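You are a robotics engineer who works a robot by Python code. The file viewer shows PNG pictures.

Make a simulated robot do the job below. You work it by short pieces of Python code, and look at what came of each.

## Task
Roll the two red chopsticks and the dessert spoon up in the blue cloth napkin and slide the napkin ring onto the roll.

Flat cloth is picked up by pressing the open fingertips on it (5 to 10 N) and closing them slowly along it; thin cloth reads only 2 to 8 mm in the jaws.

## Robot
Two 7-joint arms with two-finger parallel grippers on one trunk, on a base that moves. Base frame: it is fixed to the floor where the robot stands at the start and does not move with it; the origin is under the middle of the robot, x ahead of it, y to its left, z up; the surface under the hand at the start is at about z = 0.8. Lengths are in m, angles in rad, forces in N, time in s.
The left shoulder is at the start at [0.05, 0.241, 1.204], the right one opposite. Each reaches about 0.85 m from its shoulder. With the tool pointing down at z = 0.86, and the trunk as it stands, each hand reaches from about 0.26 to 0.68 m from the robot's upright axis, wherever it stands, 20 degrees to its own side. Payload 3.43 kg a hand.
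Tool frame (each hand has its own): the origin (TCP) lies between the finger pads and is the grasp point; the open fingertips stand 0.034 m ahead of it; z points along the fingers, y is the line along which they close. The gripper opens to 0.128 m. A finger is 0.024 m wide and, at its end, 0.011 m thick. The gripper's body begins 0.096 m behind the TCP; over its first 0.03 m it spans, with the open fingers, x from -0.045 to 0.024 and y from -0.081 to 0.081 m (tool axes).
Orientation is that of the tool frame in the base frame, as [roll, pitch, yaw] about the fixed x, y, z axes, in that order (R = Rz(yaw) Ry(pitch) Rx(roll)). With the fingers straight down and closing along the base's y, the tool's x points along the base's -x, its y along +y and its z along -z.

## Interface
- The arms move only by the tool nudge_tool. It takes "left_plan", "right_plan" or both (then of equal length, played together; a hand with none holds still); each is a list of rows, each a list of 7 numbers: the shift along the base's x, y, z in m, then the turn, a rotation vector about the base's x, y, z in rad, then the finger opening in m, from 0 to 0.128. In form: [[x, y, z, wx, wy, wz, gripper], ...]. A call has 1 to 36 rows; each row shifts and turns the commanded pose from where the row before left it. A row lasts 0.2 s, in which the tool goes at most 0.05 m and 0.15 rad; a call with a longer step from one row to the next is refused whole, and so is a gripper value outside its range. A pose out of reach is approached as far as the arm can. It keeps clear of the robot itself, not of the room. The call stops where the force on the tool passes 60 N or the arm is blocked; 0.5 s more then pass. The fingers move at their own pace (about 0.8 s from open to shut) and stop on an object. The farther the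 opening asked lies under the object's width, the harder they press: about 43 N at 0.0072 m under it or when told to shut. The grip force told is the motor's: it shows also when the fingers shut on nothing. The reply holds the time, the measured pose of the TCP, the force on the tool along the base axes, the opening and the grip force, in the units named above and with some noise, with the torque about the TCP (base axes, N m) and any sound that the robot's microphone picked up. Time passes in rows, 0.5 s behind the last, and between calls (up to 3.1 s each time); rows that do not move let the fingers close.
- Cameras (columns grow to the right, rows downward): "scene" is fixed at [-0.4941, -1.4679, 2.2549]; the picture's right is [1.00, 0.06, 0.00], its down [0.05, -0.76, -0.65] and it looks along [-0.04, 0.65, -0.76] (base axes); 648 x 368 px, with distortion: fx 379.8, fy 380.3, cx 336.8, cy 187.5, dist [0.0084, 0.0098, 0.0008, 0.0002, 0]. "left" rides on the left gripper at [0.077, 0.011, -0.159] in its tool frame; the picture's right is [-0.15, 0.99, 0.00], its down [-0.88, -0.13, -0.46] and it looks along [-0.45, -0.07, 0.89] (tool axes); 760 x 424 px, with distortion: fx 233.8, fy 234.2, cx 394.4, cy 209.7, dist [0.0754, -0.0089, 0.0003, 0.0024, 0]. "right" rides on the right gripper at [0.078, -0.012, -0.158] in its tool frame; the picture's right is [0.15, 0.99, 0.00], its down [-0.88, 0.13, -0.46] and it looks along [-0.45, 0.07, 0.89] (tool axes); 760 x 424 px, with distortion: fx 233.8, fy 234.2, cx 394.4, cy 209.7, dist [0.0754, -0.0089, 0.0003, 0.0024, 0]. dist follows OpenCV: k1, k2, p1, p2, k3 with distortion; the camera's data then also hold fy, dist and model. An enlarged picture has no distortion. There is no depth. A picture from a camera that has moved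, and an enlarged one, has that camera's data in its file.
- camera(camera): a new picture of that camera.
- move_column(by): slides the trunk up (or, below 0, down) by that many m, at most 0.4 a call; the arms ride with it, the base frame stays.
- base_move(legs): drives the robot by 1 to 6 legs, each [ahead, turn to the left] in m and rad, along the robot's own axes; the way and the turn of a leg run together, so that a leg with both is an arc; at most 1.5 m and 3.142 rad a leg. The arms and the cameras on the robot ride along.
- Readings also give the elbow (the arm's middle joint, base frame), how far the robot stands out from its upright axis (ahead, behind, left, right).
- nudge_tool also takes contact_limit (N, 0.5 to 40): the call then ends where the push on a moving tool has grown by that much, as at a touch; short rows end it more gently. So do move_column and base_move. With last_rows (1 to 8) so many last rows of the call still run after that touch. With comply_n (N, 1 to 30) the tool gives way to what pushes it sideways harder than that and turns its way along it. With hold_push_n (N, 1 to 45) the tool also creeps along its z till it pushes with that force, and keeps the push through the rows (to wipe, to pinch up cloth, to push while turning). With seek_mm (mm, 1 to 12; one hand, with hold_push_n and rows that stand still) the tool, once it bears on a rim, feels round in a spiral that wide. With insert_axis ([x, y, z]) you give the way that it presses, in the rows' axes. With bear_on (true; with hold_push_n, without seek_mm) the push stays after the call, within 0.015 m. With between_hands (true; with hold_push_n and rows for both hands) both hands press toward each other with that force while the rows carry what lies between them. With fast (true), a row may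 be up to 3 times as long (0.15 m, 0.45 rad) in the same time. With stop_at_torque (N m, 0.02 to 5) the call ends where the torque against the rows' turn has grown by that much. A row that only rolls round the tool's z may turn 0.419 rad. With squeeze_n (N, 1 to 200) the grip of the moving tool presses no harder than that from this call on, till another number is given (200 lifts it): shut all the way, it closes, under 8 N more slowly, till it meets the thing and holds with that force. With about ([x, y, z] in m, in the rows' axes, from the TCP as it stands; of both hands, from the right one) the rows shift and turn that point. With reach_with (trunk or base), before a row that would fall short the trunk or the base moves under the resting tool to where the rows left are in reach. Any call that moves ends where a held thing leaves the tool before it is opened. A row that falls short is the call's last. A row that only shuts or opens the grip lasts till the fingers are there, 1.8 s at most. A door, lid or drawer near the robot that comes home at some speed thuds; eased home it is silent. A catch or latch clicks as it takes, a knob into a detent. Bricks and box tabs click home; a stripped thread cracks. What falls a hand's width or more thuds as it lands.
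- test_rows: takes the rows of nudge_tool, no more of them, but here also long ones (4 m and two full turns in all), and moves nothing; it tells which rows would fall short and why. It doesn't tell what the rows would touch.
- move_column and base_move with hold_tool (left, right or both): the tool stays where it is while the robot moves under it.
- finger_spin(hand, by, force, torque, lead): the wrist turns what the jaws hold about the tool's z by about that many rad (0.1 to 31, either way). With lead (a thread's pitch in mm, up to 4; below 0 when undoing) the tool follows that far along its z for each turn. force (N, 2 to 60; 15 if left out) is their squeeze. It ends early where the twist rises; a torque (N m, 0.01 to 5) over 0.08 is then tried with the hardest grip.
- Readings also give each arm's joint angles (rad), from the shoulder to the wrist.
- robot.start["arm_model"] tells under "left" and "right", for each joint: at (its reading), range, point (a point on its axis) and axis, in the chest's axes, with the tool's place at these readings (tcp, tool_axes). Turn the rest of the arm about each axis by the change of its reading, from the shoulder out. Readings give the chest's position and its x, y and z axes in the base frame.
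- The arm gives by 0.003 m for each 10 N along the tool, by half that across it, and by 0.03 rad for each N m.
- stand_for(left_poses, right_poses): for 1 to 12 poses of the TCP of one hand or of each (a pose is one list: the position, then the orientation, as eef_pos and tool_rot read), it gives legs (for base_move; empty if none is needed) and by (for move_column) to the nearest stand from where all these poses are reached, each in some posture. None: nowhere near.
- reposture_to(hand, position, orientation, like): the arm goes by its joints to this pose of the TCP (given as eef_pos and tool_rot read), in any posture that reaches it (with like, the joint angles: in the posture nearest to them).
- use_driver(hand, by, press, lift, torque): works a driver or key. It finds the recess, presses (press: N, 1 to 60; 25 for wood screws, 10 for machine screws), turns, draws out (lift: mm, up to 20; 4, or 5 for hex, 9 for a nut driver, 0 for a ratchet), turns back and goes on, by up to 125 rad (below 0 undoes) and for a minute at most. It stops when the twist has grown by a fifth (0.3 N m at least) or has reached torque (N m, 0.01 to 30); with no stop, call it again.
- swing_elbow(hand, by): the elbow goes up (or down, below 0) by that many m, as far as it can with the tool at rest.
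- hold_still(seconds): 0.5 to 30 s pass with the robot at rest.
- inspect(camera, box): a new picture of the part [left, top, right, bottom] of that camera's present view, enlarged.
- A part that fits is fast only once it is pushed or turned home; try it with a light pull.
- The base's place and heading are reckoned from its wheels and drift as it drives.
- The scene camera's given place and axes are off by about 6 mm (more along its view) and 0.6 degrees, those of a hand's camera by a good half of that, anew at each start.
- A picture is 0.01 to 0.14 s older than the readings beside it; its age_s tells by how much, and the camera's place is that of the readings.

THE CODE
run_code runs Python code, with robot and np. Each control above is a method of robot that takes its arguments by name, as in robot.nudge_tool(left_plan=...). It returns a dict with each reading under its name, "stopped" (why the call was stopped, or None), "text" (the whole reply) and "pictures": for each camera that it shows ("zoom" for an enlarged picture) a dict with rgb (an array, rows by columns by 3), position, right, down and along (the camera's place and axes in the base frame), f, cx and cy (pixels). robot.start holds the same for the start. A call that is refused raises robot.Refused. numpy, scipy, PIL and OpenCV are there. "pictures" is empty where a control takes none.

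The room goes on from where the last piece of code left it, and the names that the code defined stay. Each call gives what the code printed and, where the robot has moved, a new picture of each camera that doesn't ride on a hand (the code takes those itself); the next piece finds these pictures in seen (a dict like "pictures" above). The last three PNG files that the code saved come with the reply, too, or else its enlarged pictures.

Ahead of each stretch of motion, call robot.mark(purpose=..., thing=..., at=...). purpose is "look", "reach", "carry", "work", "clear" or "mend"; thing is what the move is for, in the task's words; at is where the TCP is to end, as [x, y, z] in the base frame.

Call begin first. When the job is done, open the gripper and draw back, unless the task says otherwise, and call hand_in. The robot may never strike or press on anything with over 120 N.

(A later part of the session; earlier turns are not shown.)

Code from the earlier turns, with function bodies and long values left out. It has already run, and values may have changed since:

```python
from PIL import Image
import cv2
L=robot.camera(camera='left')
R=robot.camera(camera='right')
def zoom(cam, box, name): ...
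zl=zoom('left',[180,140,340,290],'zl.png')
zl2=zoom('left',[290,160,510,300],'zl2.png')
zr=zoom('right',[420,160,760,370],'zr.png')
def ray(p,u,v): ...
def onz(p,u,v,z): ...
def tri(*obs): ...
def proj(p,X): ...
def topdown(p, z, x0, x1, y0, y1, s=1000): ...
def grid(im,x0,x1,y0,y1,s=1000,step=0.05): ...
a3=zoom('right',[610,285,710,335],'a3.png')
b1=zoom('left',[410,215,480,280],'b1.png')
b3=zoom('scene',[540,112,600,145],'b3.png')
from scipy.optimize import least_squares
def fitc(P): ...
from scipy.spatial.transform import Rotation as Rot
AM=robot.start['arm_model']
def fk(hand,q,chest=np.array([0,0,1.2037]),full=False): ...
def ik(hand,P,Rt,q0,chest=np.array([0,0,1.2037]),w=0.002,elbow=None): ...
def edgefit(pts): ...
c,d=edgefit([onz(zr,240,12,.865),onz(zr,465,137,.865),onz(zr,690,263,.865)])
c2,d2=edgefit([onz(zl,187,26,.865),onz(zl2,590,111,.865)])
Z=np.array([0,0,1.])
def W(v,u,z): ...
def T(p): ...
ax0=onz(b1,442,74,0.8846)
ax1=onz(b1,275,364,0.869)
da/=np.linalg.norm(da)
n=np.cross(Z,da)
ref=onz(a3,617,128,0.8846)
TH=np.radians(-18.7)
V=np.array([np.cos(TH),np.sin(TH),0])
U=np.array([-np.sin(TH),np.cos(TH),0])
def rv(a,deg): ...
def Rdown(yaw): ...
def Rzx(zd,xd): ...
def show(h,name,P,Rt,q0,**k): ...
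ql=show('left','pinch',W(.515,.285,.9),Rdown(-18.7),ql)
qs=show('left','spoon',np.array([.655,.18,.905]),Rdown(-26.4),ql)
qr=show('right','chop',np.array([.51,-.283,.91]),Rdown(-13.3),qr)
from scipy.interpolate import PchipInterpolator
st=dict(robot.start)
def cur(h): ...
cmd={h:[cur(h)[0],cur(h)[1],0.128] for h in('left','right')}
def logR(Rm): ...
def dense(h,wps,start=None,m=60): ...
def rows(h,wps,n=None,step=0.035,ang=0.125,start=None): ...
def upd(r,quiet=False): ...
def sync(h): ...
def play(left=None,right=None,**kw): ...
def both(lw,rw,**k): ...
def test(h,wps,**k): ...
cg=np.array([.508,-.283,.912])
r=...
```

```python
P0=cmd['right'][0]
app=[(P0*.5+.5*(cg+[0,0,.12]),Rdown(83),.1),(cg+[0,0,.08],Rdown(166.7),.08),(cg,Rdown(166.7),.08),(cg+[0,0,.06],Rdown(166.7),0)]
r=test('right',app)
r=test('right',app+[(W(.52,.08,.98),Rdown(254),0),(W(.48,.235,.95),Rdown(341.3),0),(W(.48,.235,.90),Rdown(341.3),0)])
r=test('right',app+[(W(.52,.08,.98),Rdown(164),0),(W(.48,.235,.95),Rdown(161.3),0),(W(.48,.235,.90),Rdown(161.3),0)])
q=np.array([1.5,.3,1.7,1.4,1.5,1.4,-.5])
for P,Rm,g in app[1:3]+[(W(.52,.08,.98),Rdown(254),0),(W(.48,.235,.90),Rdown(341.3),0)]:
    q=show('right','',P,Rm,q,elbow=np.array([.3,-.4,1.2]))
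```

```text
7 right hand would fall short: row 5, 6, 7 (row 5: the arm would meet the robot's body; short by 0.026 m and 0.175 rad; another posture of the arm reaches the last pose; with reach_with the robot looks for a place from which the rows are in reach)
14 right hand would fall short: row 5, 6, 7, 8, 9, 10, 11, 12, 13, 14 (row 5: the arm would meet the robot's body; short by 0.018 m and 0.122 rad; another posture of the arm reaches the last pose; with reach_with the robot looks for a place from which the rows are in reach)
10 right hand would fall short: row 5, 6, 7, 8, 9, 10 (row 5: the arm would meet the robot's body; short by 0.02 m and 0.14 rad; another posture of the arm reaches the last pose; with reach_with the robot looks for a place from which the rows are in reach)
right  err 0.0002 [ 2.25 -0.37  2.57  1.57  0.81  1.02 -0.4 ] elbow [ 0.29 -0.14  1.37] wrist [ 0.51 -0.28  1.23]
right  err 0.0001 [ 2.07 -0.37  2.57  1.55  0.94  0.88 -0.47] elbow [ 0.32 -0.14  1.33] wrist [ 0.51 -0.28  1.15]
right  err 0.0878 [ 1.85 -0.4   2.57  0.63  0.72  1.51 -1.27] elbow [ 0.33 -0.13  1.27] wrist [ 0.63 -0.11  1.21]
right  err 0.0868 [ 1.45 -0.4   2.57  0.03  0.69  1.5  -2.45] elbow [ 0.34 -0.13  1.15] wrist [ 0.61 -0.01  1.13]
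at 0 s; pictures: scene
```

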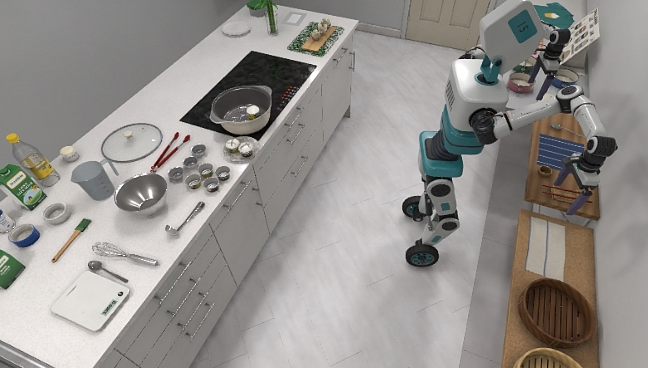

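```python
qn=np.array([1.6,.4,-1.6,1.5,1.66,-1.4,0.5])
pre=cg+[0,0,.13]
cands={}
for nm,yaw,q0 in (('A',-13.3,qn),('B',-13.3,np.array([1.6,.4,-1.6,1.5,-1.5,1.4,-2.6])),('C',166.7,np.array([1.6,.4,-1.6,1.5,-1.5,1.4,0.5])),('D',166.7,np.array([1.6,.4,-1.6,1.5,1.66,-1.4,-2.6])),('E',-13.3,np.array([1.6,.4,-1.6,1.5,-1.5,1.4,3]))):
    q=show('right',nm,pre,Rdown(yaw),q0);cands[nm]=q
    for sg in (1,-1):
        qq=q.copy()
        for k in range(1,7):
            qq,e=ik('right',pre*(1-k/6)+W(.48,.235,.9)*k/6,Rdown(yaw+(174.6 if sg>0 else -185.4)*k/6),qq)
        print('   ',sg,round(e,4),np.round(qq,2))
    q0=np.array(st['right_joint angles'])
    for f in np.linspace(0,1,7):
        P,Rm,pts=fk('right',q0*(1-f)+q*f,full=True);print('      ',np.round(T(P),2),np.round(Rm[:,2],2),np.round(pts[3],2))
```

```text
right A err 0.0000 [ 1.77  0.84 -1.63  1.54  1.7  -1.67  0.93] elbow [ 0.27 -0.46  1.25] wrist [ 0.51 -0.28  1.28]
    1 0.0 [ 1.48 -0.17 -1.68  0.82  1.56 -1.44 -1.82]
    -1 0.2515 [ 1.35 -0.24 -2.5   0.03  2.86 -1.34  3.  ]
       [ 0.45 -0.41  1.17] [-0. -0. -1.] [ 0.31 -0.24  1.37]
       [ 0.36 -0.62  1.37] [-0.26 -0.77 -0.58] [ 0.32 -0.28  1.36]
       [ 0.22 -0.56  1.67] [-0.61 -0.71  0.35] [ 0.31 -0.32  1.35]
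       [ 0.22 -0.24  1.83] [-0.37  0.12  0.92] [ 0.31 -0.36  1.33]
       [0.41 0.07 1.69] [0.35 0.77 0.53] [ 0.3  -0.39  1.3 ]
       [0.59 0.11 1.34] [ 0.64  0.61 -0.47] [ 0.29 -0.43  1.28]
       [ 0.57 -0.11  1.04] [-0.  0. -1.] [ 0.27 -0.46  1.25]
right B err 0.0000 [ 1.77  0.84 -1.62  1.54 -1.44  1.67 -2.21] elbow [ 0.27 -0.46  1.25] wrist [ 0.51 -0.28  1.28]
    1 0.1833 [ 2.32 -0.37 -2.57  1.91 -2.31  0.17 -3.  ]
    -1 0.0 [ 1.52 -0.17 -1.76  0.82 -1.48  1.4   1.32]
       [ 0.45 -0.41  1.17] [-0. -0. -1.] [ 0.31 -0.24  1.37]
       [ 0.26 -0.49  1.3 ] [-0.47 -0.13 -0.87] [ 0.32 -0.28  1.36]
       [ 0.12 -0.39  1.44] [-0.78  0.13 -0.61] [ 0.32 -0.32  1.34]
       [ 0.11 -0.17  1.5 ] [-0.7   0.55 -0.45] [ 0.31 -0.36  1.33]
       [0.26 0.01 1.44] [-0.32  0.77 -0.56] [ 0.3  -0.39  1.3 ]
       [0.45 0.04 1.25] [ 0.    0.55 -0.84] [ 0.29 -0.43  1.27]
       [ 0.57 -0.11  1.04] [-0.  0. -1.] [ 0.27 -0.46  1.25]
right C err 0.0000 [ 1.77  0.84 -1.62  1.54 -1.44  1.67  0.93] elbow [ 0.27 -0.46  1.25] wrist [ 0.51 -0.28  1.28]
    1 0.0 [ 1.48 -0.17 -1.67  0.82 -1.58  1.45 -1.82]
    -1 0.2512 [ 1.35 -0.24 -2.57  0.03 -0.21  1.34  3.  ]
       [ 0.45 -0.41  1.17] [-0. -0. -1.] [ 0.31 -0.24  1.37]
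       [ 0.26 -0.49  1.3 ] [-0.47 -0.13 -0.87] [ 0.32 -0.28  1.36]
       [ 0.12 -0.39  1.44] [-0.78  0.12 -0.61] [ 0.32 -0.32  1.34]
       [ 0.11 -0.17  1.5 ] [-0.7   0.55 -0.45] [ 0.31 -0.36  1.33]
       [0.26 0.01 1.44] [-0.32  0.77 -0.56] [ 0.3  -0.39  1.3 ]
       [0.45 0.04 1.25] [ 0.    0.55 -0.84] [ 0.29 -0.43  1.28]
       [ 0.57 -0.11  1.04] [-0.  0. -1.] [ 0.27 -0.46  1.25]
right D err 0.0000 [ 1.77  0.84 -1.63  1.54  1.7  -1.67 -2.21] elbow [ 0.27 -0.46  1.25] wrist [ 0.51 -0.28  1.28]
    1 0.1834 [ 2.32 -0.37 -2.57  1.91  0.83 -0.17 -3.  ]
    -1 0.0 [ 1.52 -0.17 -1.77  0.82  1.67 -1.4   1.32]
       [ 0.45 -0.41  1.17] [-0. -0. -1.] [ 0.31 -0.24  1.37]
       [ 0.36 -0.62  1.37] [-0.26 -0.77 -0.58] [ 0.32 -0.28  1.36]
       [ 0.22 -0.56  1.67] [-0.61 -0.71  0.35] [ 0.31 -0.32  1.35]
       [ 0.22 -0.24  1.83] [-0.37  0.12  0.92] [ 0.31 -0.36  1.33]
       [0.41 0.07 1.69] [0.36 0.77 0.53] [ 0.3  -0.39  1.3 ]
       [0.59 0.11 1.34] [ 0.64  0.61 -0.47] [ 0.29 -0.43  1.28]
       [ 0.57 -0.11  1.04] [-0.  0. -1.] [ 0.27 -0.46  1.25]
right E err 0.1371 [ 1.72  0.19 -2.57  0.03 -0.56  1.91  3.  ] elbow [ 0.36 -0.29  1.23] wrist [ 0.65 -0.35  1.28]
    1 0.0 [ 1.71 -0.26 -2.2   0.82 -0.99  1.21  1.25]
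    -1 0.2515 [ 1.35 -0.24 -2.5   0.03  2.86 -1.34  3.  ]
       [ 0.45 -0.41  1.17] [-0. -0. -1.] [ 0.31 -0.24  1.37]
       [ 0.35 -0.47  1.4 ] [-0.43 -0.49 -0.76] [ 0.32 -0.25  1.36]
       [ 0.26 -0.31  1.6 ] [-0.86 -0.46 -0.21] [ 0.33 -0.25  1.35]
       [ 0.27 -0.03  1.61] [-0.98  0.12  0.17] [ 0.34 -0.25  1.32]
       [0.4  0.16 1.41] [-0.71  0.71 -0.02] [ 0.35 -0.25  1.3 ]
       [0.56 0.11 1.16] [-0.35  0.72 -0.61] [ 0.35 -0.27  1.26]
       [ 0.67 -0.12  1.05] [-0.22  0.07 -0.97] [ 0.36 -0.29  1.23]
at 0 s; pictures: none, as the robot has not moved
```

```python
Lp=L['pictures']['left'];Rp=R['pictures']['right']
X,e=tri((zl,203,206),(zr,93,118));print('towel corner',T(X),e)
for zz in (X[2],):
    print('cork far edge',T(onz(zr,68,196,zz)),T(onz(zl,0,278,zz)),T(onz(zl,238,311,zz)),T(onz(Rp,100,133,zz)))
print('table far',T(onz(zl,249,356,.865)),T(onz(zr,88,222,.865)),T(onz(zl2,50,352,.865)))
s1=zoom('scene',[470,0,648,130],'s1.png')
```

```text
towel corner [ 0.5958 -0.2382  0.8084] [0.0021, 0.0021]
cork far edge [ 0.7119 -0.2068  0.8084] [ 0.7176 -0.4496  0.8084] [ 0.7178 -0.2265  0.8084] [ 0.7308 -0.9336  0.8084]
table far [ 0.7191 -0.1799  0.865 ] [ 0.6993 -0.1914  0.865 ] [0.7211 0.0084 0.865 ]
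at 0 s; pictures: s1.png
```

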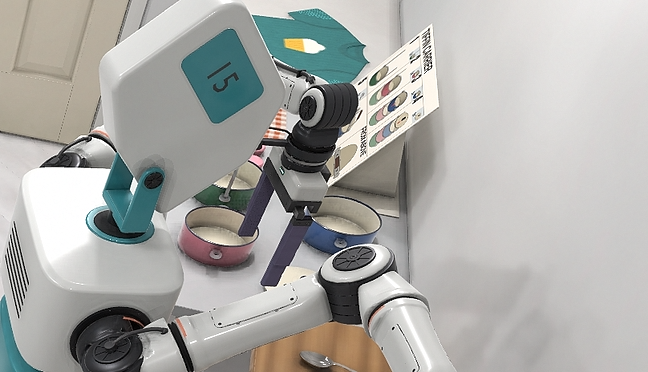

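```python
Pr=W(.47,-.14,1.09);Rr=Rdown(-13.3)
qA=show('right','A',Pr,Rr,cands['A'])
def eul(Rm): return [float(x) for x in Rot.from_matrix(Rm).as_euler('xyz')]
def mark(p,t,at): robot.mark(purpose=p,thing=t,at=[round(float(x),4) for x in at])
mark('reach','red chopsticks',cg)
try:
    r=robot.reposture_to(hand='right',position=[float(x) for x in Pr],orientation=eul(Rr),like=[float(x) for x in qA])
    cmd['right'][0],cmd['right'][1]=Pr,Rr
    upd(r);print(r['text'])
except robot.Refused as e: print('refused',e)
```

```text
right A err 0.0000 [ 1.9   1.07 -1.56  1.96  1.83 -1.78  1.15] elbow [ 0.21 -0.5   1.26] wrist [ 0.4  -0.28  1.33]
refused it found no way there; nothing moved
at 0 s; pictures: scene
```

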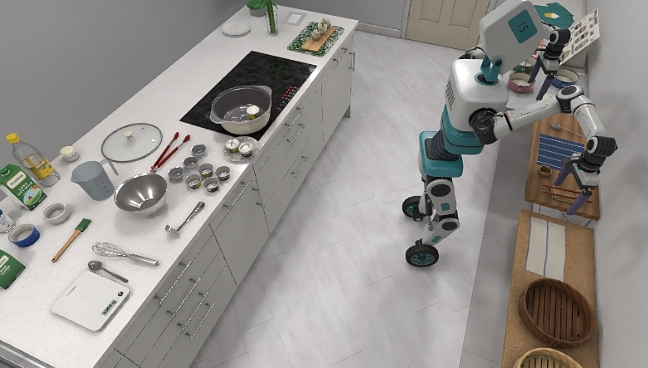

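```python
from scipy.optimize import minimize
q0=np.array(st['right_joint angles']);rg=np.array(AM['right']['range'])
Pr=cg+[0,0,.13]
def pathinfo(qs,n=12):
    out=[]
    for a,b in zip(qs[:-1],qs[1:]):
        for f in np.linspace(0,1,n):
            P,Rm,pts=fk('right',a*(1-f)+b*f,full=True);out.append((P,Rm,pts))
    return out
def cost(x,yaw):
    qm=x[:7];qe=x[7:]
    info=pathinfo([q0,qm,qe],8)
    Ps=np.array([i[0] for i in info]);Ws=np.array([i[2][5] for i in info]);Es=np.array([i[2][3] for i in info])
    Lg=np.linalg.norm(np.diff(Ps,axis=0),axis=1).sum()+0.5*np.linalg.norm(np.diff(Ws,axis=0),axis=1).sum()
    pen=np.maximum(Ps@V-0.6,0).sum()+np.maximum(1.02-Ps[:,2],0).sum()+np.maximum(1.0-Ws[:,2],0).sum()+np.maximum(Es[:,1]+0.22,0).sum()
    P,Rm=fk('right',qe)
    return Lg+5*pen+300*np.sum((P-Pr)**2)+30*np.sum(logR(Rm@Rdown(yaw).T)**2)+0.01*(np.sum((qm-q0)**2)+np.sum((qe-qm)**2))+2*max(qe[2]+1.2,0)**2
xe=cands['A']
s=minimize(cost,np.r_[[0.6,0.3,0,1.7,1.3,0,1.2],xe],args=(-13.3,),method='L-BFGS-B',bounds=[(a+.05,b-.05) for a,b in rg]*2,options=dict(maxiter=60))
qm,qe=s.x[:7],s.x[7:];print(s.fun,qm,qe)
for P,Rm,pts in pathinfo([q0,qm,qe],6): print(np.round(T(P),2),np.round(Rm[:,2],2),np.round(pts[3],2),np.round(pts[5],2))
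```

```text
2.056658573256034 [0.4141 0.5158 0.3374 2.113  1.2583 0.1292 1.1989] [ 1.5383  0.85   -1.2937  1.5591  1.5497 -1.8085  0.9213]
[ 0.45 -0.41  1.17] [-0. -0. -1.] [ 0.31 -0.24  1.37] [ 0.29 -0.54  1.41]
[ 0.38 -0.55  1.17] [-0.37 -0.38 -0.85] [ 0.35 -0.27  1.27] [ 0.27 -0.55  1.37]
[ 0.32 -0.62  1.26] [-0.68 -0.64 -0.36] [ 0.35 -0.31  1.17] [ 0.27 -0.54  1.35]
[ 0.33 -0.59  1.41] [-0.66 -0.67  0.33] [ 0.32 -0.34  1.08] [ 0.28 -0.51  1.33]
[ 0.43 -0.46  1.49] [-0.22 -0.46  0.86] [ 0.26 -0.37  1.01] [ 0.32 -0.46  1.29]
[ 0.55 -0.26  1.43] [ 0.41 -0.07  0.91] [ 0.17 -0.4   0.97] [ 0.34 -0.41  1.22]
[ 0.55 -0.26  1.43] [ 0.41 -0.07  0.91] [ 0.17 -0.4   0.97] [ 0.34 -0.41  1.22]
[ 0.6  -0.08  1.41] [0.63 0.39 0.67] [ 0.22 -0.41  1.01] [ 0.39 -0.36  1.25]
[0.6  0.06 1.31] [0.66 0.73 0.19] [ 0.25 -0.42  1.06] [ 0.43 -0.31  1.27]
[0.59 0.1  1.19] [ 0.54  0.75 -0.38] [ 0.27 -0.44  1.11] [ 0.46 -0.27  1.28]
[0.58 0.03 1.08] [ 0.33  0.44 -0.83] [ 0.28 -0.45  1.16] [ 0.48 -0.27  1.28]
[ 0.57 -0.11  1.04] [ 0.01  0.01 -1.  ] [ 0.27 -0.46  1.2 ] [ 0.5  -0.29  1.28]
at 0 s; pictures: none, as the robot has not moved
```

```python
def cost2(qm):
    info=pathinfo([q0,qm],10)
    Ps=np.array([i[0] for i in info]);Ws=np.array([i[2][5] for i in info]);Es=np.array([i[2][3] for i in info])
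    d=Ps[-1]-Ps[0];t=np.clip((Ps-Ps[0])@d/(d@d),0,1);dev=np.linalg.norm(Ps-Ps[0]-t[:,None]*d,axis=1)
    Lg=np.linalg.norm(np.diff(Ps,axis=0),axis=1).sum()+np.linalg.norm(Ps[-1]-Pr)+0.1*np.linalg.norm(logR(info[-1][1]@Rdown(-13.3).T))
    pen=np.maximum(Ps@V-0.53,0).sum()+np.maximum(1.03-Ps[:,2],0).sum()+np.maximum(0.98-Ws[:,2],0).sum()+np.maximum(Es[:,1]+0.235,0).sum()+np.maximum(dev-.17,0).sum()
    return Lg+5*pen+5*max(qm[2]+0.3,0)+5*max(qm[5]+0.4,0)
best=[]
rng=np.random.default_rng(0)
for k in range(8):
    x0=np.array([0.2,0.4,-.3,1.9,.8,-.5,1.0])+rng.normal(0,.4,7)
    s=minimize(cost2,np.clip(x0,rg[:,0]+.1,rg[:,1]-.1),method='SLSQP',bounds=[(a+.1,b-.1) for a,b in rg],options=dict(maxiter=60))
    best.append((s.fun,s.x));print(round(s.fun,3),np.round(s.x,2))
qm=min(best,key=lambda b:b[0])[1]
for P,Rm,pts in pathinfo([q0,qm],8): print(np.round(T(P),2),np.round(Rm[:,2],2),np.round(pts[3],2),np.round(pts[5],2))
```

```text
2.493 [-0.79 -0.01 -0.3   2.41  1.77 -0.4  -1.13]
1.789 [ 1.96 -0.   -0.3   2.41 -1.8  -1.25  2.9 ]
1.798 [ 2.02  0.02 -0.31  2.41 -1.79 -1.27  2.9 ]
2.493 [-0.79 -0.01 -0.3   2.41  1.77 -0.4  -1.14]
1.789 [ 1.96  0.01 -0.3   2.41 -1.8  -1.26  2.9 ]
2.493 [-0.79 -0.01 -0.3   2.41  1.77 -0.4  -1.13]
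1.79 [ 1.97  0.04 -0.3   2.41 -1.79 -1.28  2.9 ]
2.493 [-0.79 -0.01 -0.3   2.41  1.77 -0.4  -1.13]
[ 0.45 -0.41  1.17] [-0. -0. -1.] [ 0.31 -0.24  1.37] [ 0.29 -0.54  1.41]
[ 0.3  -0.54  1.26] [-0.48 -0.37 -0.79] [ 0.32 -0.24  1.37] [ 0.23 -0.52  1.45]
[ 0.16 -0.56  1.41] [-0.83 -0.45 -0.32] [ 0.32 -0.24  1.36] [ 0.17 -0.48  1.48]
[ 0.08 -0.51  1.55] [-0.91 -0.38  0.16] [ 0.32 -0.24  1.36] [ 0.13 -0.42  1.51]
[ 0.05 -0.45  1.63] [-0.79 -0.38  0.48] [ 0.32 -0.24  1.36] [ 0.09 -0.36  1.52]
[ 0.05 -0.41  1.64] [-0.66 -0.51  0.56] [ 0.32 -0.24  1.35] [ 0.07 -0.29  1.51]
[ 0.05 -0.4   1.59] [-0.57 -0.7   0.42] [ 0.33 -0.24  1.35] [ 0.06 -0.23  1.49]
[ 0.07 -0.37  1.48] [-0.47 -0.87  0.15] [ 0.33 -0.24  1.34] [ 0.06 -0.17  1.45]
at 0 s; pictures: none, as the robot has not moved
```

```python
tail=[(cg+[0,0,.08],Rdown(-13.3),.08),(cg,Rdown(-13.3),.08),(cg+[0,0,.06],Rdown(-13.3),0),(W(.52,.08,.98),Rdown(75),0),(W(.48,.235,.95),Rdown(161.3),0),(W(.48,.235,.90),Rdown(161.3),0)]
import itertools
for az,tilt,Pm in itertools.product((-60,-25,15),(45,70,90),(W(.55,-.3,1.08),W(.56,-.18,1.03))):
    dv=rv(Z,az)@np.array([1.,0,0]);Rm=rv(np.cross(dv,Z),tilt)@Rdown(-13.3)
    rw=rows('right',[(Pm,Rm,.1)]+tail,step=0.12,ang=0.4)
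    r=robot.test_rows(right_plan=rw);print(az,tilt,np.round(T(Pm),2),len(rw),r['text'][:170])
```

```text
-60 45 [ 0.55 -0.3   1.08] 14 right hand would fall short: row 2, 3, 4, 5, 6, 7, 8, 9, 10, 11, 12, 13, 14 (row 2: the arm would meet the robot's body; short by 0.009 m and 0.035 rad; another posture o
-60 45 [ 0.56 -0.18  1.03] 14 right hand would fall short: row 2, 3, 4, 5, 6, 7, 8, 9, 10, 11, 12, 13, 14 (row 2: the arm would meet the robot's body; short by 0.049 m and 0.14 rad; another posture of
-60 70 [ 0.55 -0.3   1.08] 16 right hand would fall short: row 2, 3, 5, 6, 7, 8, 9, 10, 11, 12, 13, 14, 15, 16 (row 2: the arm would meet the robot's body; short by 0.015 m and 0.105 rad; another post
-60 70 [ 0.56 -0.18  1.03] 16 right hand would fall short: row 2, 3, 4, 5, 6, 7, 8, 9, 10, 11, 12, 13, 14, 15, 16 (row 2: the arm would meet the robot's body; short by 0.055 m and 0.209 rad; another p
-60 90 [ 0.55 -0.3   1.08] 18 right hand would fall short: row 7, 8, 9, 10, 11, 12, 13, 14, 15, 16, 17, 18 (row 7: the arm would meet the robot's body; short by 0.025 m and 0.157 rad; another posture 
-60 90 [ 0.56 -0.18  1.03] 18 right hand would fall short: row 2, 3, 4, 5, 6, 7, 8, 9, 10, 11, 12, 13, 14, 15, 16, 17, 18 (row 2: the arm would meet the robot's body; short by 0.034 m and 0.157 rad; a
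-25 45 [ 0.55 -0.3   1.08] 14 right hand would fall short: row 4, 5, 6, 7, 8, 9, 10, 11, 12, 13, 14 (row 4: the arm would meet the robot's body; short by 0.107 m and 0.367 rad; another posture of the 
-25 45 [ 0.56 -0.18  1.03] 14 right hand would fall short: row 3, 4, 5, 6, 7, 8, 9, 10, 11, 12, 13, 14 (row 3: the arm would meet the robot's body; short by 0.077 m and 0.105 rad; another posture of t
-25 70 [ 0.55 -0.3   1.08] 16 right hand would fall short: row 3, 5, 6, 7, 8, 9, 10, 11, 12, 13, 14, 15, 16 (row 3: joint 4 at its end (1 is at the shoulder); short by 0.008 m and 0.052 rad; another p
-25 70 [ 0.56 -0.18  1.03] 16 right hand would fall short: row 3, 4, 5, 6, 7, 8, 9, 10, 11, 12, 13, 14, 15, 16 (row 3: the arm would meet the robot's body; short by 0.065 m and 0.367 rad; another post
-25 90 [ 0.55 -0.3   1.08] 18 right hand would fall short: row 3, 4, 5, 6, 7, 8, 9, 10, 11, 12, 13, 14, 15, 16, 17, 18 (row 3: joint 4 at its end (1 is at the shoulder); short by 0.006 m and 0.052 rad
-25 90 [ 0.56 -0.18  1.03] 18 right hand would fall short: row 3, 4, 5, 6, 7, 8, 9, 10, 11, 12, 13, 14, 15, 16, 17, 18 (row 3: joint 4 at its end (1 is at the shoulder); short by 0.045 m and 0.244 rad
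15 45 [ 0.55 -0.3   1.08] 14 right hand would fall short: row 4, 5, 6, 7, 8, 9, 10, 11, 12, 13, 14 (row 4: the arm would meet the robot's body; short by 0.036 m and 0.122 rad; another posture of the 
15 45 [ 0.56 -0.18  1.03] 14 right hand would fall short: row 4, 5, 6, 7, 8, 9, 10, 11, 12, 13, 14 (row 4: the arm would meet the robot's body; short by 0.038 m and 0.314 rad; another posture of the 
15 70 [ 0.55 -0.3   1.08] 16 right hand would fall short: row 6, 7, 8, 9, 10, 11, 12, 13, 14, 15, 16 (row 6: the arm would meet the robot's body; short by 0.055 m and 0.332 rad; another posture of th
15 70 [ 0.56 -0.18  1.03] 16 right hand would fall short: row 5, 6, 7, 8, 9, 10, 11, 12, 13, 14, 15, 16 (row 5: the arm would meet the robot's body; short by 0.009 m and 0.105 rad; another posture of
15 90 [ 0.55 -0.3   1.08] 18 right hand would fall short: row 8, 9, 10, 11, 12, 13, 14, 15, 16, 17, 18 (row 8: the arm would meet the robot's body; short by 0.045 m and 0.367 rad; another posture of 
15 90 [ 0.56 -0.18  1.03] 18 right hand would fall short: row 7, 8, 9, 10, 11, 12, 13, 14, 15, 16, 17, 18 (row 7: the arm would meet the robot's body; short by 0.015 m and 0.297 rad; another posture
at 0 s; pictures: scene
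```

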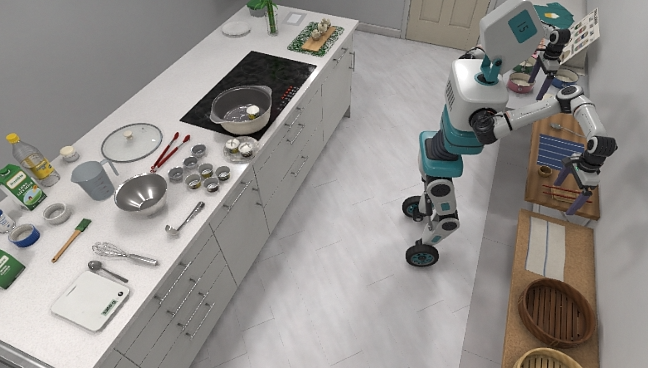

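```python
N=14
def build(x): return np.vstack([q0,x.reshape(N,7)])
def res(x):
    Q=build(x);info=[fk('right',q,full=True) for q in Q]
    Ps=np.array([i[0] for i in info]);Ws=np.array([i[2][5] for i in info]);Es=np.array([i[2][3] for i in info])
    return np.concatenate([np.diff(Ps,axis=0).ravel(),0.06*np.diff(Q,axis=0).ravel(),3*np.maximum(Ps@V-np.r_[[0.52]*(N-1),.56,.6],0),3*np.maximum(1.035-Ps[:,2],0),3*np.maximum(Es[:,1]+0.238,0),10*(Ps[-1]-Pr),3*logR(info[-1][1]@Rdown(-13.3).T),[max(Q[-1,2]+1.3,0)]])
qM=np.array([0.05,0.35,0.2,2.1,1.3,0,1.2])
x0=np.array([q0+(qM-q0)*k/7 for k in range(1,8)]+[qM+(cands['A']-qM)*k/7 for k in range(1,8)]).ravel()
s=least_squares(res,x0,bounds=(np.tile(rg[:,0]+.08,N),np.tile(rg[:,1]-.08,N)),max_nfev=40)
Q=build(s.x)
for q in Q:
    P,Rm,pts=fk('right',q,full=True);print(np.round(q,2),np.round(T(P),2),np.round(Rm[:,2],2),np.round(pts[3],2))
def dev(a,b):
    Ps=np.array([i[0] for i in pathinfo([a,b],15)]);d=Ps[-1]-Ps[0];t=np.clip((Ps-Ps[0])@d/(d@d),0,1)
    return round(np.linalg.norm(Ps-Ps[0]-t[:,None]*d,axis=1).max(),2),round(min(Ps[0,2],Ps[-1,2])-Ps[:,2].min(),2),round((Ps@V).max(),2)
for k in range(1,N+1): print(k,dev(Q[0],Q[k]),dev(Q[k],Q[-1]) if k<N else '')
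```

```text
[ 2.12 -0.07  1.42  1.7   1.    1.67  1.44] [ 0.45 -0.41  1.17] [-0. -0. -1.] [ 0.31 -0.24  1.37]
[ 1.58 -0.07  1.01  1.56  1.11  1.93  1.4 ] [ 0.46 -0.41  1.17] [-0.4  -0.18 -0.9 ] [ 0.36 -0.24  1.22]
[ 1.02 -0.05  0.54  1.53  1.1   1.93  1.37] [ 0.47 -0.39  1.16] [-0.73 -0.56 -0.39] [ 0.32 -0.24  1.05]
[ 0.53 -0.03  0.26  1.68  1.04  1.67  1.33] [ 0.48 -0.37  1.15] [-0.56 -0.8   0.21] [ 0.22 -0.24  0.95]
[ 0.15 -0.02  0.17  1.9   1.02  1.31  1.29] [ 0.49 -0.35  1.14] [-0.13 -0.84  0.53] [ 0.12 -0.24  0.9 ]
[-0.15 -0.02  0.18  2.12  1.04  0.89  1.26] [ 0.5  -0.32  1.13] [ 0.3  -0.73  0.61] [ 0.02 -0.24  0.89]
[-0.37  0.02  0.29  2.29  1.11  0.44  1.22] [ 0.51 -0.29  1.12] [ 0.66 -0.51  0.54] [-0.05 -0.25  0.91]
[-0.49  0.1   0.48  2.4   1.2  -0.02  1.19] [ 0.52 -0.26  1.11] [ 0.9  -0.22  0.38] [-0.08 -0.28  0.92]
[-0.47  0.26  0.67  2.43  1.29 -0.5   1.15] [ 0.52 -0.23  1.1 ] [0.99 0.08 0.14] [-0.07 -0.33  0.93]
[-0.33  0.48  0.76  2.38  1.36 -0.98  1.12] [ 0.52 -0.2   1.09] [ 0.93  0.34 -0.17] [-0.02 -0.4   0.95]
[-0.06  0.77  0.62  2.25  1.42 -1.4   1.08] [ 0.52 -0.18  1.08] [ 0.72  0.47 -0.51] [ 0.05 -0.46  0.99]
[ 0.33  0.96  0.22  2.09  1.48 -1.66  1.05] [ 0.52 -0.16  1.07] [ 0.46  0.46 -0.76] [ 0.12 -0.5   1.05]
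[ 0.75  1.01 -0.26  1.94  1.53 -1.79  1.01] [ 0.52 -0.14  1.06] [ 0.24  0.38 -0.89] [ 0.18 -0.5   1.09]
[ 1.16  0.96 -0.76  1.73  1.53 -1.83  0.97] [ 0.55 -0.12  1.05] [ 0.1   0.24 -0.97] [ 0.23 -0.49  1.14]
[ 1.54  0.83 -1.3   1.54  1.54 -1.82  0.94] [ 0.57 -0.11  1.04] [ 0.  0. -1.] [ 0.27 -0.46  1.2 ]
1 (np.float64(0.0), np.float64(0.0), np.float64(0.46)) (np.float64(0.64), np.float64(0.0), np.float64(0.62))
2 (np.float64(0.03), np.float64(0.0), np.float64(0.47)) (np.float64(0.55), np.float64(0.0), np.float64(0.63))
3 (np.float64(0.07), np.float64(0.0), np.float64(0.48)) (np.float64(0.43), np.float64(0.0), np.float64(0.65))
4 (np.float64(0.1), np.float64(0.0), np.float64(0.49)) (np.float64(0.36), np.float64(0.0), np.float64(0.64))
5 (np.float64(0.13), np.float64(0.0), np.float64(0.5)) (np.float64(0.33), np.float64(0.02), np.float64(0.61))
6 (np.float64(0.17), np.float64(0.0), np.float64(0.51)) (np.float64(0.31), np.float64(0.03), np.float64(0.58))
7 (np.float64(0.21), np.float64(0.0), np.float64(0.53)) (np.float64(0.27), np.float64(0.03), np.float64(0.57))
8 (np.float64(0.25), np.float64(0.0), np.float64(0.54)) (np.float64(0.22), np.float64(0.03), np.float64(0.57))
9 (np.float64(0.29), np.float64(0.0), np.float64(0.56)) (np.float64(0.16), np.float64(0.02), np.float64(0.57))
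10 (np.float64(0.36), np.float64(0.0), np.float64(0.58)) (np.float64(0.09), np.float64(0.01), np.float64(0.57))
11 (np.float64(0.43), np.float64(0.0), np.float64(0.59)) (np.float64(0.05), np.float64(0.01), np.float64(0.57))
12 (np.float64(0.51), np.float64(0.0), np.float64(0.6)) (np.float64(0.03), np.float64(0.0), np.float64(0.57))
13 (np.float64(0.6), np.float64(0.0), np.float64(0.61)) (np.float64(0.01), np.float64(0.0), np.float64(0.57))
14 (np.float64(0.69), np.float64(0.0), np.float64(0.61))
at 0 s; pictures: none, as the robot has not moved
```

```python
def devs(Ps):
    d=Ps[-1]-Ps[0];t=np.clip((Ps-Ps[0])@d/(d@d+1e-9),0,1);return np.linalg.norm(Ps-Ps[0]-t[:,None]*d,axis=1)
def res3(x):
    qm,qe=x[:7],x[7:];out=[]
    for a,b in((q0,qm),(qm,qe)):
        info=pathinfo([a,b],9)
        Ps=np.array([i[0] for i in info]);Ws=np.array([i[2][5] for i in info]);Es=np.array([i[2][3] for i in info])
        out+=[np.diff(Ps,axis=0).ravel(),5*np.maximum(devs(Ps)-.17,0),3*np.maximum(Ps@V-.58,0),3*np.maximum(1.03-Ps[:,2],0),3*np.maximum(Es[:,1]+0.238,0),5*np.maximum(min(Ps[0,2],Ps[-1,2])-Ps[:,2]-.03,0),0.01*(b-a)]
    P,Rm=fk('right',qe);Pm=fk('right',qm)[0]
    return np.concatenate(out+[10*(P-Pr),3*logR(Rm@Rdown(-13.3).T),[max(qe[2]+.9,0),3*max(Pm@V-.52,0)]])
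sols=[]
for k in range(6):
    x0=np.r_[(Q[8] if k%2 else qM)+rng.normal(0,.2,7),Q[-1]]
    s=least_squares(res3,np.clip(x0,np.tile(rg[:,0]+.11,2),np.tile(rg[:,1]-.11,2)),bounds=(np.tile(rg[:,0]+.1,2),np.tile(rg[:,1]-.1,2)),max_nfev=50)
    sols.append((s.cost,s.x));print(round(s.cost,3),np.round(s.x,2),dev(q0,s.x[:7]),dev(s.x[:7],s.x[7:]))
x=min(sols,key=lambda a:a[0])[1];qm,qe=x[:7],x[7:]
for P,Rm,pts in pathinfo([q0,qm,qe],6): print(np.round(T(P),2),np.round(Rm[:,2],2),np.round(pts[3],2),np.round(pts[5],2))
```

```text
0.115 [-0.47 -0.06  0.77  2.35  0.78 -0.38  1.19  1.35  0.81 -1.02  1.58  1.41
 -1.91  0.94] (np.float64(0.2), np.float64(0.0), np.float64(0.52)) (np.float64(0.2), np.float64(0.0), np.float64(0.6))
0.112 [-0.14 -0.1   1.12  2.17  1.59 -1.33  1.18  1.37  0.8  -1.05  1.57  1.43
 -1.91  0.94] (np.float64(0.21), np.float64(0.0), np.float64(0.56)) (np.float64(0.19), np.float64(0.0), np.float64(0.57))
0.112 [-0.14 -0.1   1.13  2.18  1.6  -1.34  1.18  1.37  0.8  -1.05  1.57  1.43
 -1.91  0.94] (np.float64(0.21), np.float64(0.0), np.float64(0.56)) (np.float64(0.19), np.float64(0.0), np.float64(0.57))
0.112 [-0.14 -0.1   1.13  2.17  1.61 -1.34  1.18  1.37  0.8  -1.05  1.57  1.43
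 -1.91  0.94] (np.float64(0.21), np.float64(0.0), np.float64(0.56)) (np.float64(0.19), np.float64(0.0), np.float64(0.57))
0.089 [-0.36  0.88 -0.31  2.21  1.53  1.91  1.2   1.39  0.81 -1.07  1.58  1.44
 -1.91  0.95] (np.float64(0.19), np.float64(0.0), np.float64(0.45)) (np.float64(0.19), np.float64(0.04), np.float64(0.6))
0.112 [-0.14 -0.1   1.13  2.18  1.61 -1.34  1.18  1.37  0.8  -1.05  1.57  1.43
 -1.91  0.94] (np.float64(0.21), np.float64(0.0), np.float64(0.56)) (np.float64(0.19), np.float64(0.0), np.float64(0.57))
[ 0.45 -0.41  1.17] [-0. -0. -1.] [ 0.31 -0.24  1.37] [ 0.29 -0.54  1.41]
[ 0.36 -0.5   1.15] [-0.37 -0.16 -0.91] [ 0.35 -0.3   1.23] [ 0.27 -0.55  1.37]
[ 0.31 -0.53  1.21] [-0.72 -0.39 -0.58] [ 0.32 -0.35  1.09] [ 0.29 -0.51  1.34]
[ 0.34 -0.5   1.27] [-0.79 -0.61 -0.01] [ 0.22 -0.4   1.  ] [ 0.35 -0.44  1.27]
[ 0.41 -0.43  1.24] [-0.42 -0.74  0.52] [ 0.1  -0.44  0.97] [ 0.35 -0.36  1.12]
[ 0.43 -0.36  1.11] [ 0.24 -0.76  0.6 ] [-0.   -0.48  1.01] [ 0.24 -0.3   0.96]
[ 0.43 -0.36  1.11] [ 0.24 -0.76  0.6 ] [-0.   -0.48  1.01] [ 0.24 -0.3   0.96]
[ 0.56 -0.18  1.14] [ 0.71 -0.25  0.66] [ 0.07 -0.47  0.99] [ 0.31 -0.29  0.99]
[0.6  0.   1.12] [0.82 0.4  0.41] [ 0.14 -0.47  1.01] [ 0.38 -0.29  1.03]
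[0.59 0.09 1.06] [ 0.64  0.75 -0.15] [ 0.2  -0.46  1.04] [ 0.44 -0.28  1.09]
[0.58 0.04 1.  ] [ 0.35  0.57 -0.74] [ 0.25 -0.46  1.1 ] [ 0.48 -0.28  1.18]
[ 0.57 -0.1   1.04] [ 0.02  0.02 -1.  ] [ 0.28 -0.45  1.17] [ 0.5  -0.28  1.28]
at 0 s; pictures: none, as the robot has not moved
```

```python
for k in (13,12,11,10,9,8):
    P,Rm=fk('right',Q[k]);P=P+V*(0.49-P@V)
    q,e=ik('right',P,Rm,Q[k])
    try:
        r=robot.reposture_to(hand='right',position=[float(x) for x in P],orientation=eul(Rm),like=[float(x) for x in q])
        cmd['right'][0],cmd['right'][1]=P,Rm
        print('went',k,np.round(q,2));upd(r);print(r['text']);break
    except robot.Refused as e: print(k,'refused',e)
```

```text
went 13 [ 1.1   1.07 -0.73  1.98  1.61 -1.8   1.13]
t 9.1 stopped None
  left vuz [0.3004 0.2197 1.1941] cmd-meas [ 0.1  0.1 -0.1] rot 0.1 g 0.1278 gf 0.0 F [ 0.  -0.1  0.2] q [ 2.14  0.57 -1.49  1.84  2.15 -1.79  1.36]
  right vuz [ 0.4898 -0.1222  1.0508] cmd-meas [ 0.2  0.5 -0. ] rot 0.1 g 0.1281 gf 0.0 F [-0.1  0.4  0.7] q [ 1.1   1.07 -0.73  1.97  1.62 -1.8   1.13]
clock: 9.1
left_eef_pos: [0.355, 0.1118, 1.1941]
left_tool_rot: [-3.141, -0.001, 3.141]
left_force: [0.0, -0.1, 0.2]
left_ft_torque: [-0.03, 0.02, -0.02]
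left_gripper_width: 0.1278
left_gripper_force: 0.0
left_joint angles: [2.143, 0.567, -1.492, 1.838, 2.152, -1.794, 1.356]
left_elbow: [0.2778, 0.3916, 1.351]
right_eef_pos: [0.4248, -0.2728, 1.0508]
right_tool_rot: [2.883, 0.028, 2.842]
right_force: [0.0, 0.4, 0.7]
right_ft_torque: [-0.01, 0.01, -0.03]
right_gripper_width: 0.1281
right_gripper_force: 0.0
right_joint angles: [1.098, 1.07, -0.728, 1.974, 1.618, -1.796, 1.126]
right_elbow: [0.1986, -0.5078, 1.1448]
trunk travel left (down, up): [-0.375, 0.026]
robot x, y, heading: [-0.0006, 0.0039, 0.002]
stands out: [0.462, 0.28, 0.449, 0.58]
chest position: [-0.0007, 0.0007, 1.2037]
chest axes: [[1.0, 0.0, 0.0001], [0.0, 1.0, 0.0001], [-0.0001, -0.0001, 1.0]]
at 9 s; pictures: scene
```

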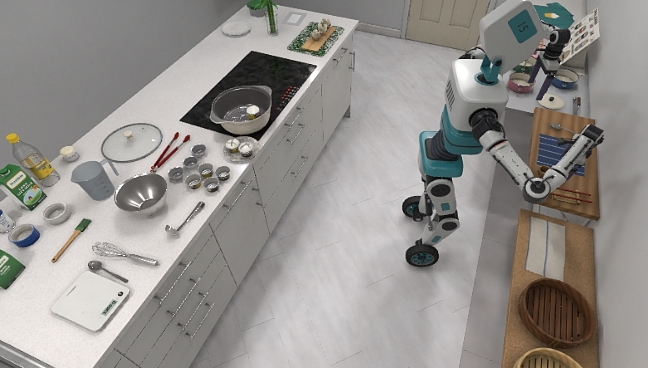

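```python
def cam(h,name=None):
    p=robot.camera(camera=h)['pictures'][h]
    if name: Image.fromarray(p['rgb']).save(name)
    return p
r1=cam('right','r1.png')
r=test('right',tail)
def topT(p,z,v0,v1,u0,u1,s=2000,step=0.02,name=None):
    H=int((v1-v0)*s);Wd=int((u1-u0)*s)
    vv,uu=np.meshgrid(v1-(np.arange(H)+.5)/s,u1-(np.arange(Wd)+.5)/s,indexing='ij')
    d=vv[...,None]*V+uu[...,None]*U+z*Z-p['position']
    w=d@p['along'];x=d@p['right']/w;y=d@p['down']/w
    if 'dist' in p:
        k1,k2,p1,p2,k3=p['dist'];r2=x*x+y*y;f=1+k1*r2+k2*r2*r2
        bad=r2>6
        x,y=x*f+2*p1*x*y+p2*(r2+2*x*x),y*f+p1*(r2+2*y*y)+2*p2*x*y
        w=np.where(bad,-1,w)
    a=p['f']*x+p['cx'];b=p.get('fy',p['f'])*y+p['cy'];a[w<=0]=-10
    im=grid(cv2.remap(p['rgb'],a.astype(np.float32),b.astype(np.float32),cv2.INTER_CUBIC),v0,v1,u0,u1,s,step)
    if name: Image.fromarray(im).save(name)
    return im
topT(r1,0.882,.38,.74,-.22,.1,name='t1.png');
```

```text
9 every row is in reach
at 9 s; pictures: scene, r1.png, t1.png
```

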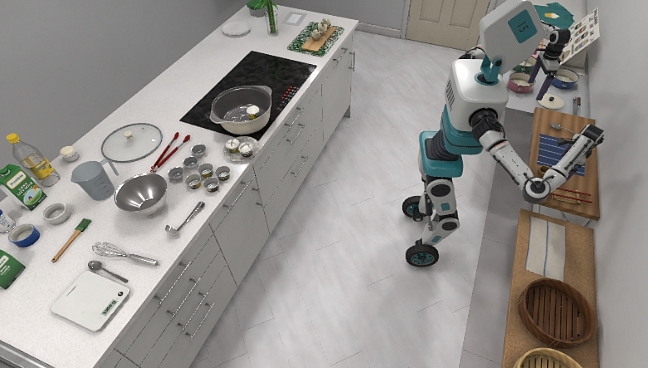

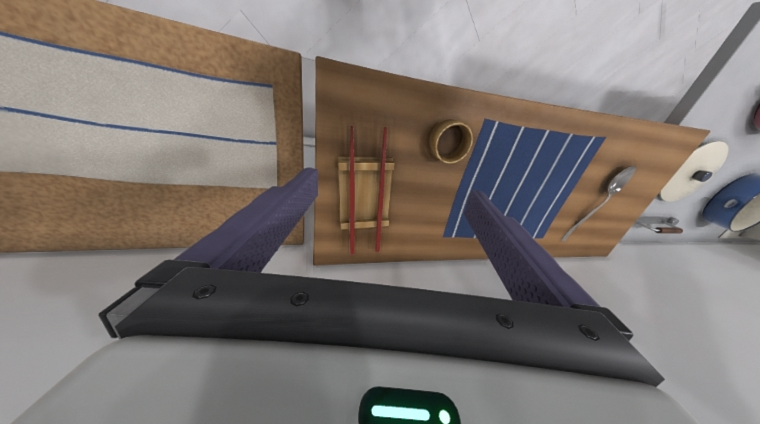

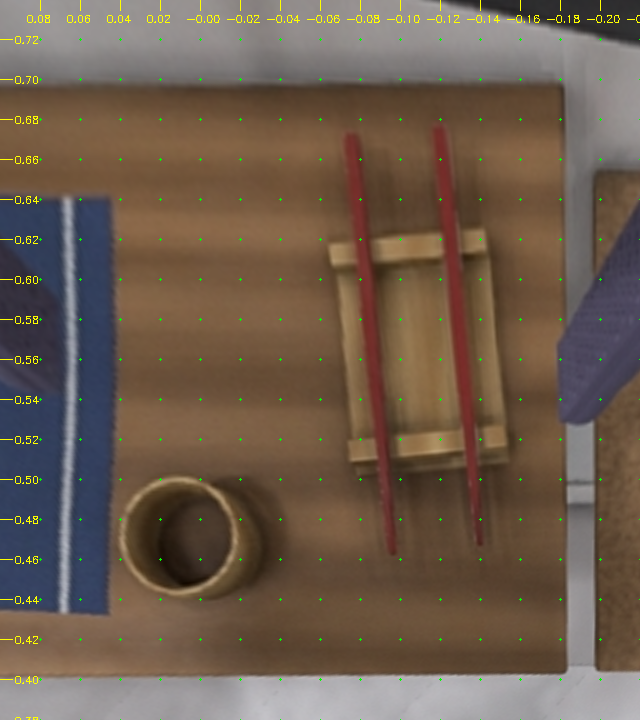

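```python
mark('reach','blue cloth napkin and red chopsticks',W(.462,.184,.899))
lw=[(W(.43,.19,1.04),Rdown(-14),.128),(W(.462,.184,.955),Rdown(-18.7),.128)]
rw=[(W(.565,-.109,1.0),Rdown(-13.3),.09),(W(.577,-.1065,.96),Rdown(-13.3),.078)]
a,b=both(lw,rw);print(len(a))
play(a,b)
l2=cam('left','l2.png');r2=cam('right','r2.png')
```

```text
9
t 11.3 stopped None
  left vuz [0.4614 0.1843 0.9542] cmd-meas [ 0.6 -0.3  0.8] rot 0.1 g 0.1278 gf 0.0 F [ 0.8 -0.9 -0.5] q [ 1.66  0.22 -1.75  1.38  1.7  -1.43  0.82]
  right vuz [ 0.5774 -0.1067  0.9595] cmd-meas [-0.4  0.2  0.5] rot 0.3 g 0.0782 gf 0.2 F [-0.1  0.9 -0.8] q [ 1.3   0.82 -1.19  1.55  1.38 -1.74  0.91]
at 11 s; pictures: scene, l2.png, r2.png
```

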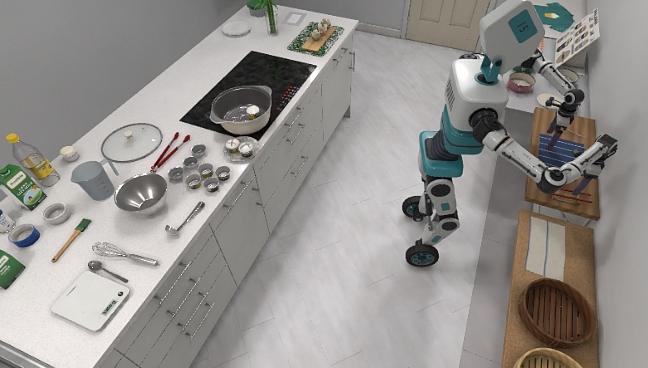

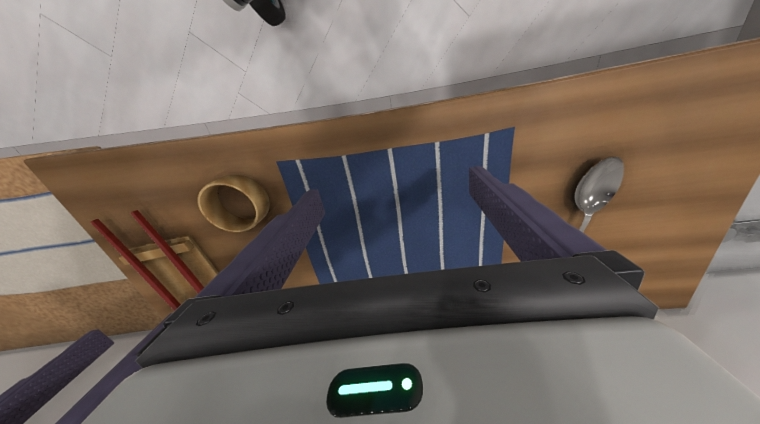

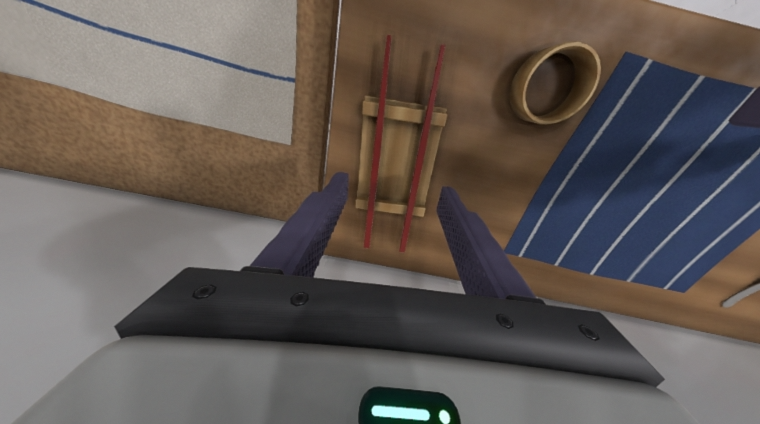

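```python
c1=zoom('right',[340,25,470,135],'c1.png')
c2=zoom('right',[330,160,460,265],'c2.png')
c3=zoom('left',[80,190,230,310],'c3.png')
```

```text
at 11 s; pictures: c1.png, c2.png, c3.png
```

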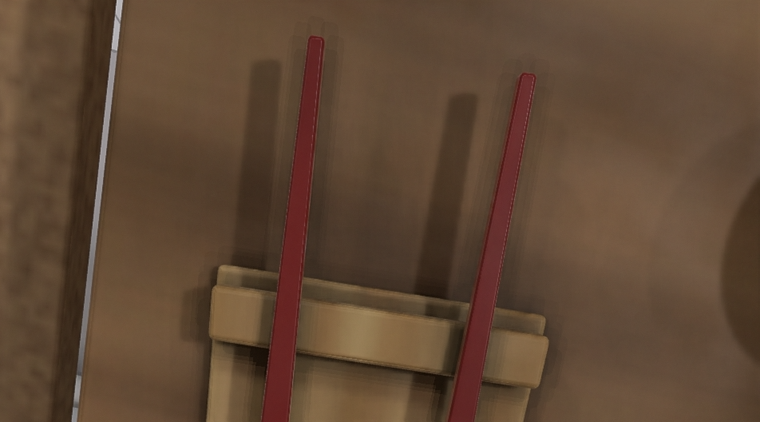

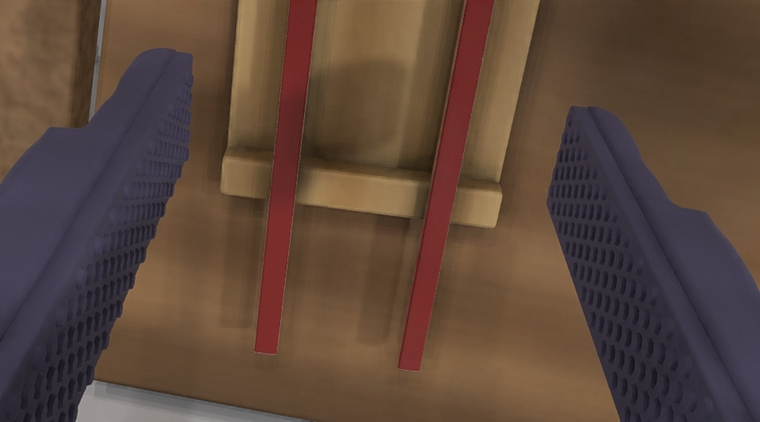

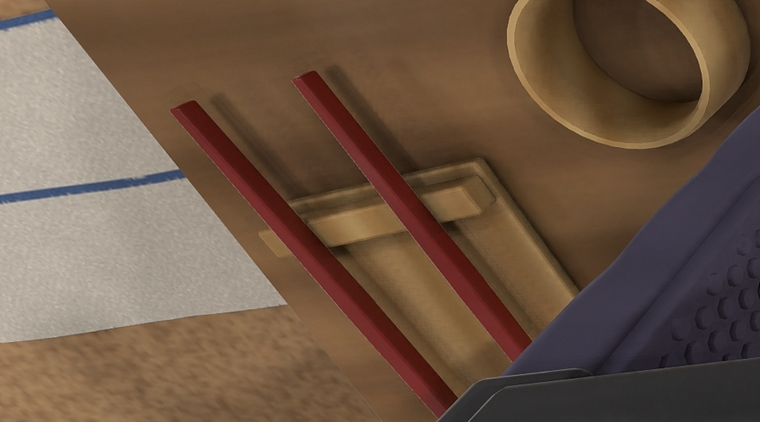

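```python
def tt(n,*o):
    X,e=tri(*o);print(n,T(X),e);return X
tt('tipA top',(c1,316,37),(c3,175,108));tt('tipB top',(c1,528,73),(c3,298,77))
tt('bar top near-left',(c1,548,337),(c3,462,183));tt('bar top far-left',(c1,540,388),(c3,480,215))
tt('tray corner',(c1,545,317),(c3,482,157))
tt('nap nr',(r2,626,52),(l2,277,161),(r1,485,119))
tt('table corner',(l2,25,160),(r1,316,57))
for zz in(0.882,0.885):
    print(zz,'A',T(onz(c1,316,37,zz)),T(onz(c2,265,353,zz)),'B',T(onz(c1,528,73,zz)),T(onz(c2,409,370,zz)))
    print(' widths',T(onz(c2,255,352,zz))-T(onz(c2,276,354,zz)),T(onz(c1,308,38,zz))-T(onz(c1,324,39,zz)))
print('chop side',T(onz(c3,175,108,.884)))
o,d=ray(c3,196,100);P=onz(c3,180,106,.884);print((o+d*((P-o)@U)/(d@U))[2])
topT(l2,0.865,.38,.62,.0,.46,name='t2.png');
```

```text
tipA top [ 0.4682 -0.1389  0.881 ] [0.0015, 0.0015]
tipB top [ 0.4637 -0.0944  0.8808] [0.0016, 0.0016]
bar top near-left [ 0.5112 -0.0718  0.8748] [0.0009, 0.0009]
bar top far-left [ 0.5227 -0.0702  0.877 ] [0.0012, 0.0012]
tray corner [ 0.5076 -0.0716  0.8639] [0.0012, 0.0012]
nap nr [0.4346 0.0619 0.8629] [0.0019, 0.0016, 0.0008]
table corner [ 0.4043 -0.1831  0.8572] [0.0004, 0.0004]
0.882 A [ 0.4669 -0.1393  0.882 ] [ 0.6787 -0.1186  0.882 ] B [ 0.4624 -0.095   0.882 ] [ 0.6744 -0.0739  0.882 ]
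 widths [ 0.0008 -0.0064  0.    ] [ 0.0006 -0.0032  0.    ]
0.885 A [ 0.4673 -0.1392  0.885 ] [ 0.6764 -0.1187  0.885 ] B [ 0.4629 -0.0954  0.885 ] [ 0.6722 -0.0746  0.885 ]
 widths [ 0.0008 -0.0063  0.    ] [ 0.0006 -0.0032  0.    ]
chop side [ 0.4684 -0.1337  0.884 ]
0.8795350596325296
at 11 s; pictures: t2.png
```

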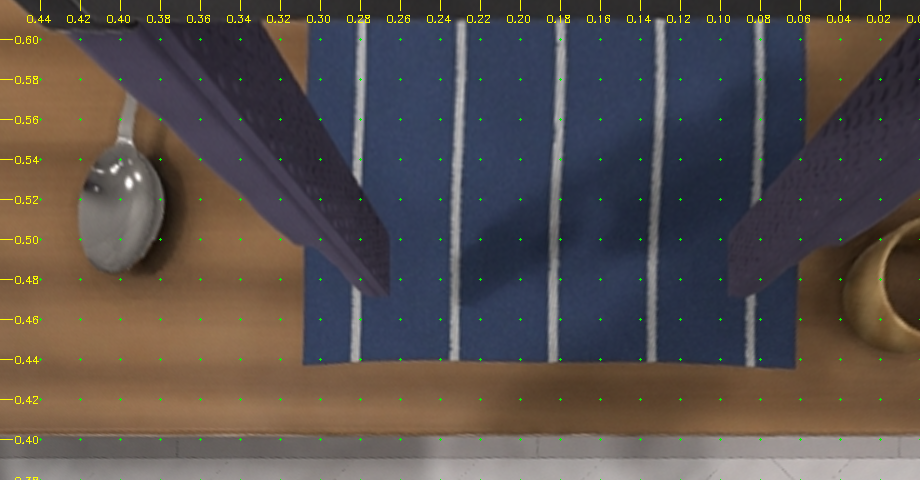

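```python
mark('reach','blue cloth napkin',W(.462,.184,.897))
rw=rows('left',[(W(.462,.184,.908),Rdown(-18.7),.128)],step=0.025)+[[0,0,-0.003,0,0,0,.128]]*6
r=play(left=rw,contact_limit=3)
```

```text
t 14.8 stopped stopped in row 8 (left hand): the force on the tool changed by as much as was asked; the commanded pose now lies on the row's line, as far along as the tool got
  left vuz [0.4627 0.1844 0.8959] cmd-meas [-0.7 -0.4 -5.9] rot 0.1 g 0.1278 gf 0.0 F [-0.2  0.3  1.2] q [ 1.56  0.2  -1.79  1.35  1.61 -1.35  0.82]
  right vuz [ 0.5775 -0.107   0.9593] cmd-meas [-0.5  0.5  0.7] rot 0.3 g 0.0782 gf 0.1 F [-0.4  0.1 -0.1] q [ 1.29  0.82 -1.19  1.55  1.38 -1.74  0.91]
clock: 14.8
left_eef_pos: [0.4974, 0.0263, 0.8959]
left_tool_rot: [-3.141, 0.001, 2.814]
left_force: [-0.1, 0.4, 1.2]
left_ft_torque: [-0.02, 0.01, 0.02]
left_gripper_width: 0.1278
left_gripper_force: 0.0
left_joint angles: [1.559, 0.201, -1.789, 1.347, 1.609, -1.351, 0.817]
left_elbow: [0.3569, 0.282, 1.1993]
right_eef_pos: [0.5127, -0.2865, 0.9593]
right_tool_rot: [-3.139, 0.002, 2.905]
right_force: [-0.4, 0.2, -0.1]
right_ft_torque: [-0.03, -0.03, -0.03]
right_gripper_width: 0.0782
right_gripper_force: 0.1
right_joint angles: [1.293, 0.822, -1.189, 1.546, 1.375, -1.74, 0.908]
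right_elbow: [
at 15 s; pictures: scene
```

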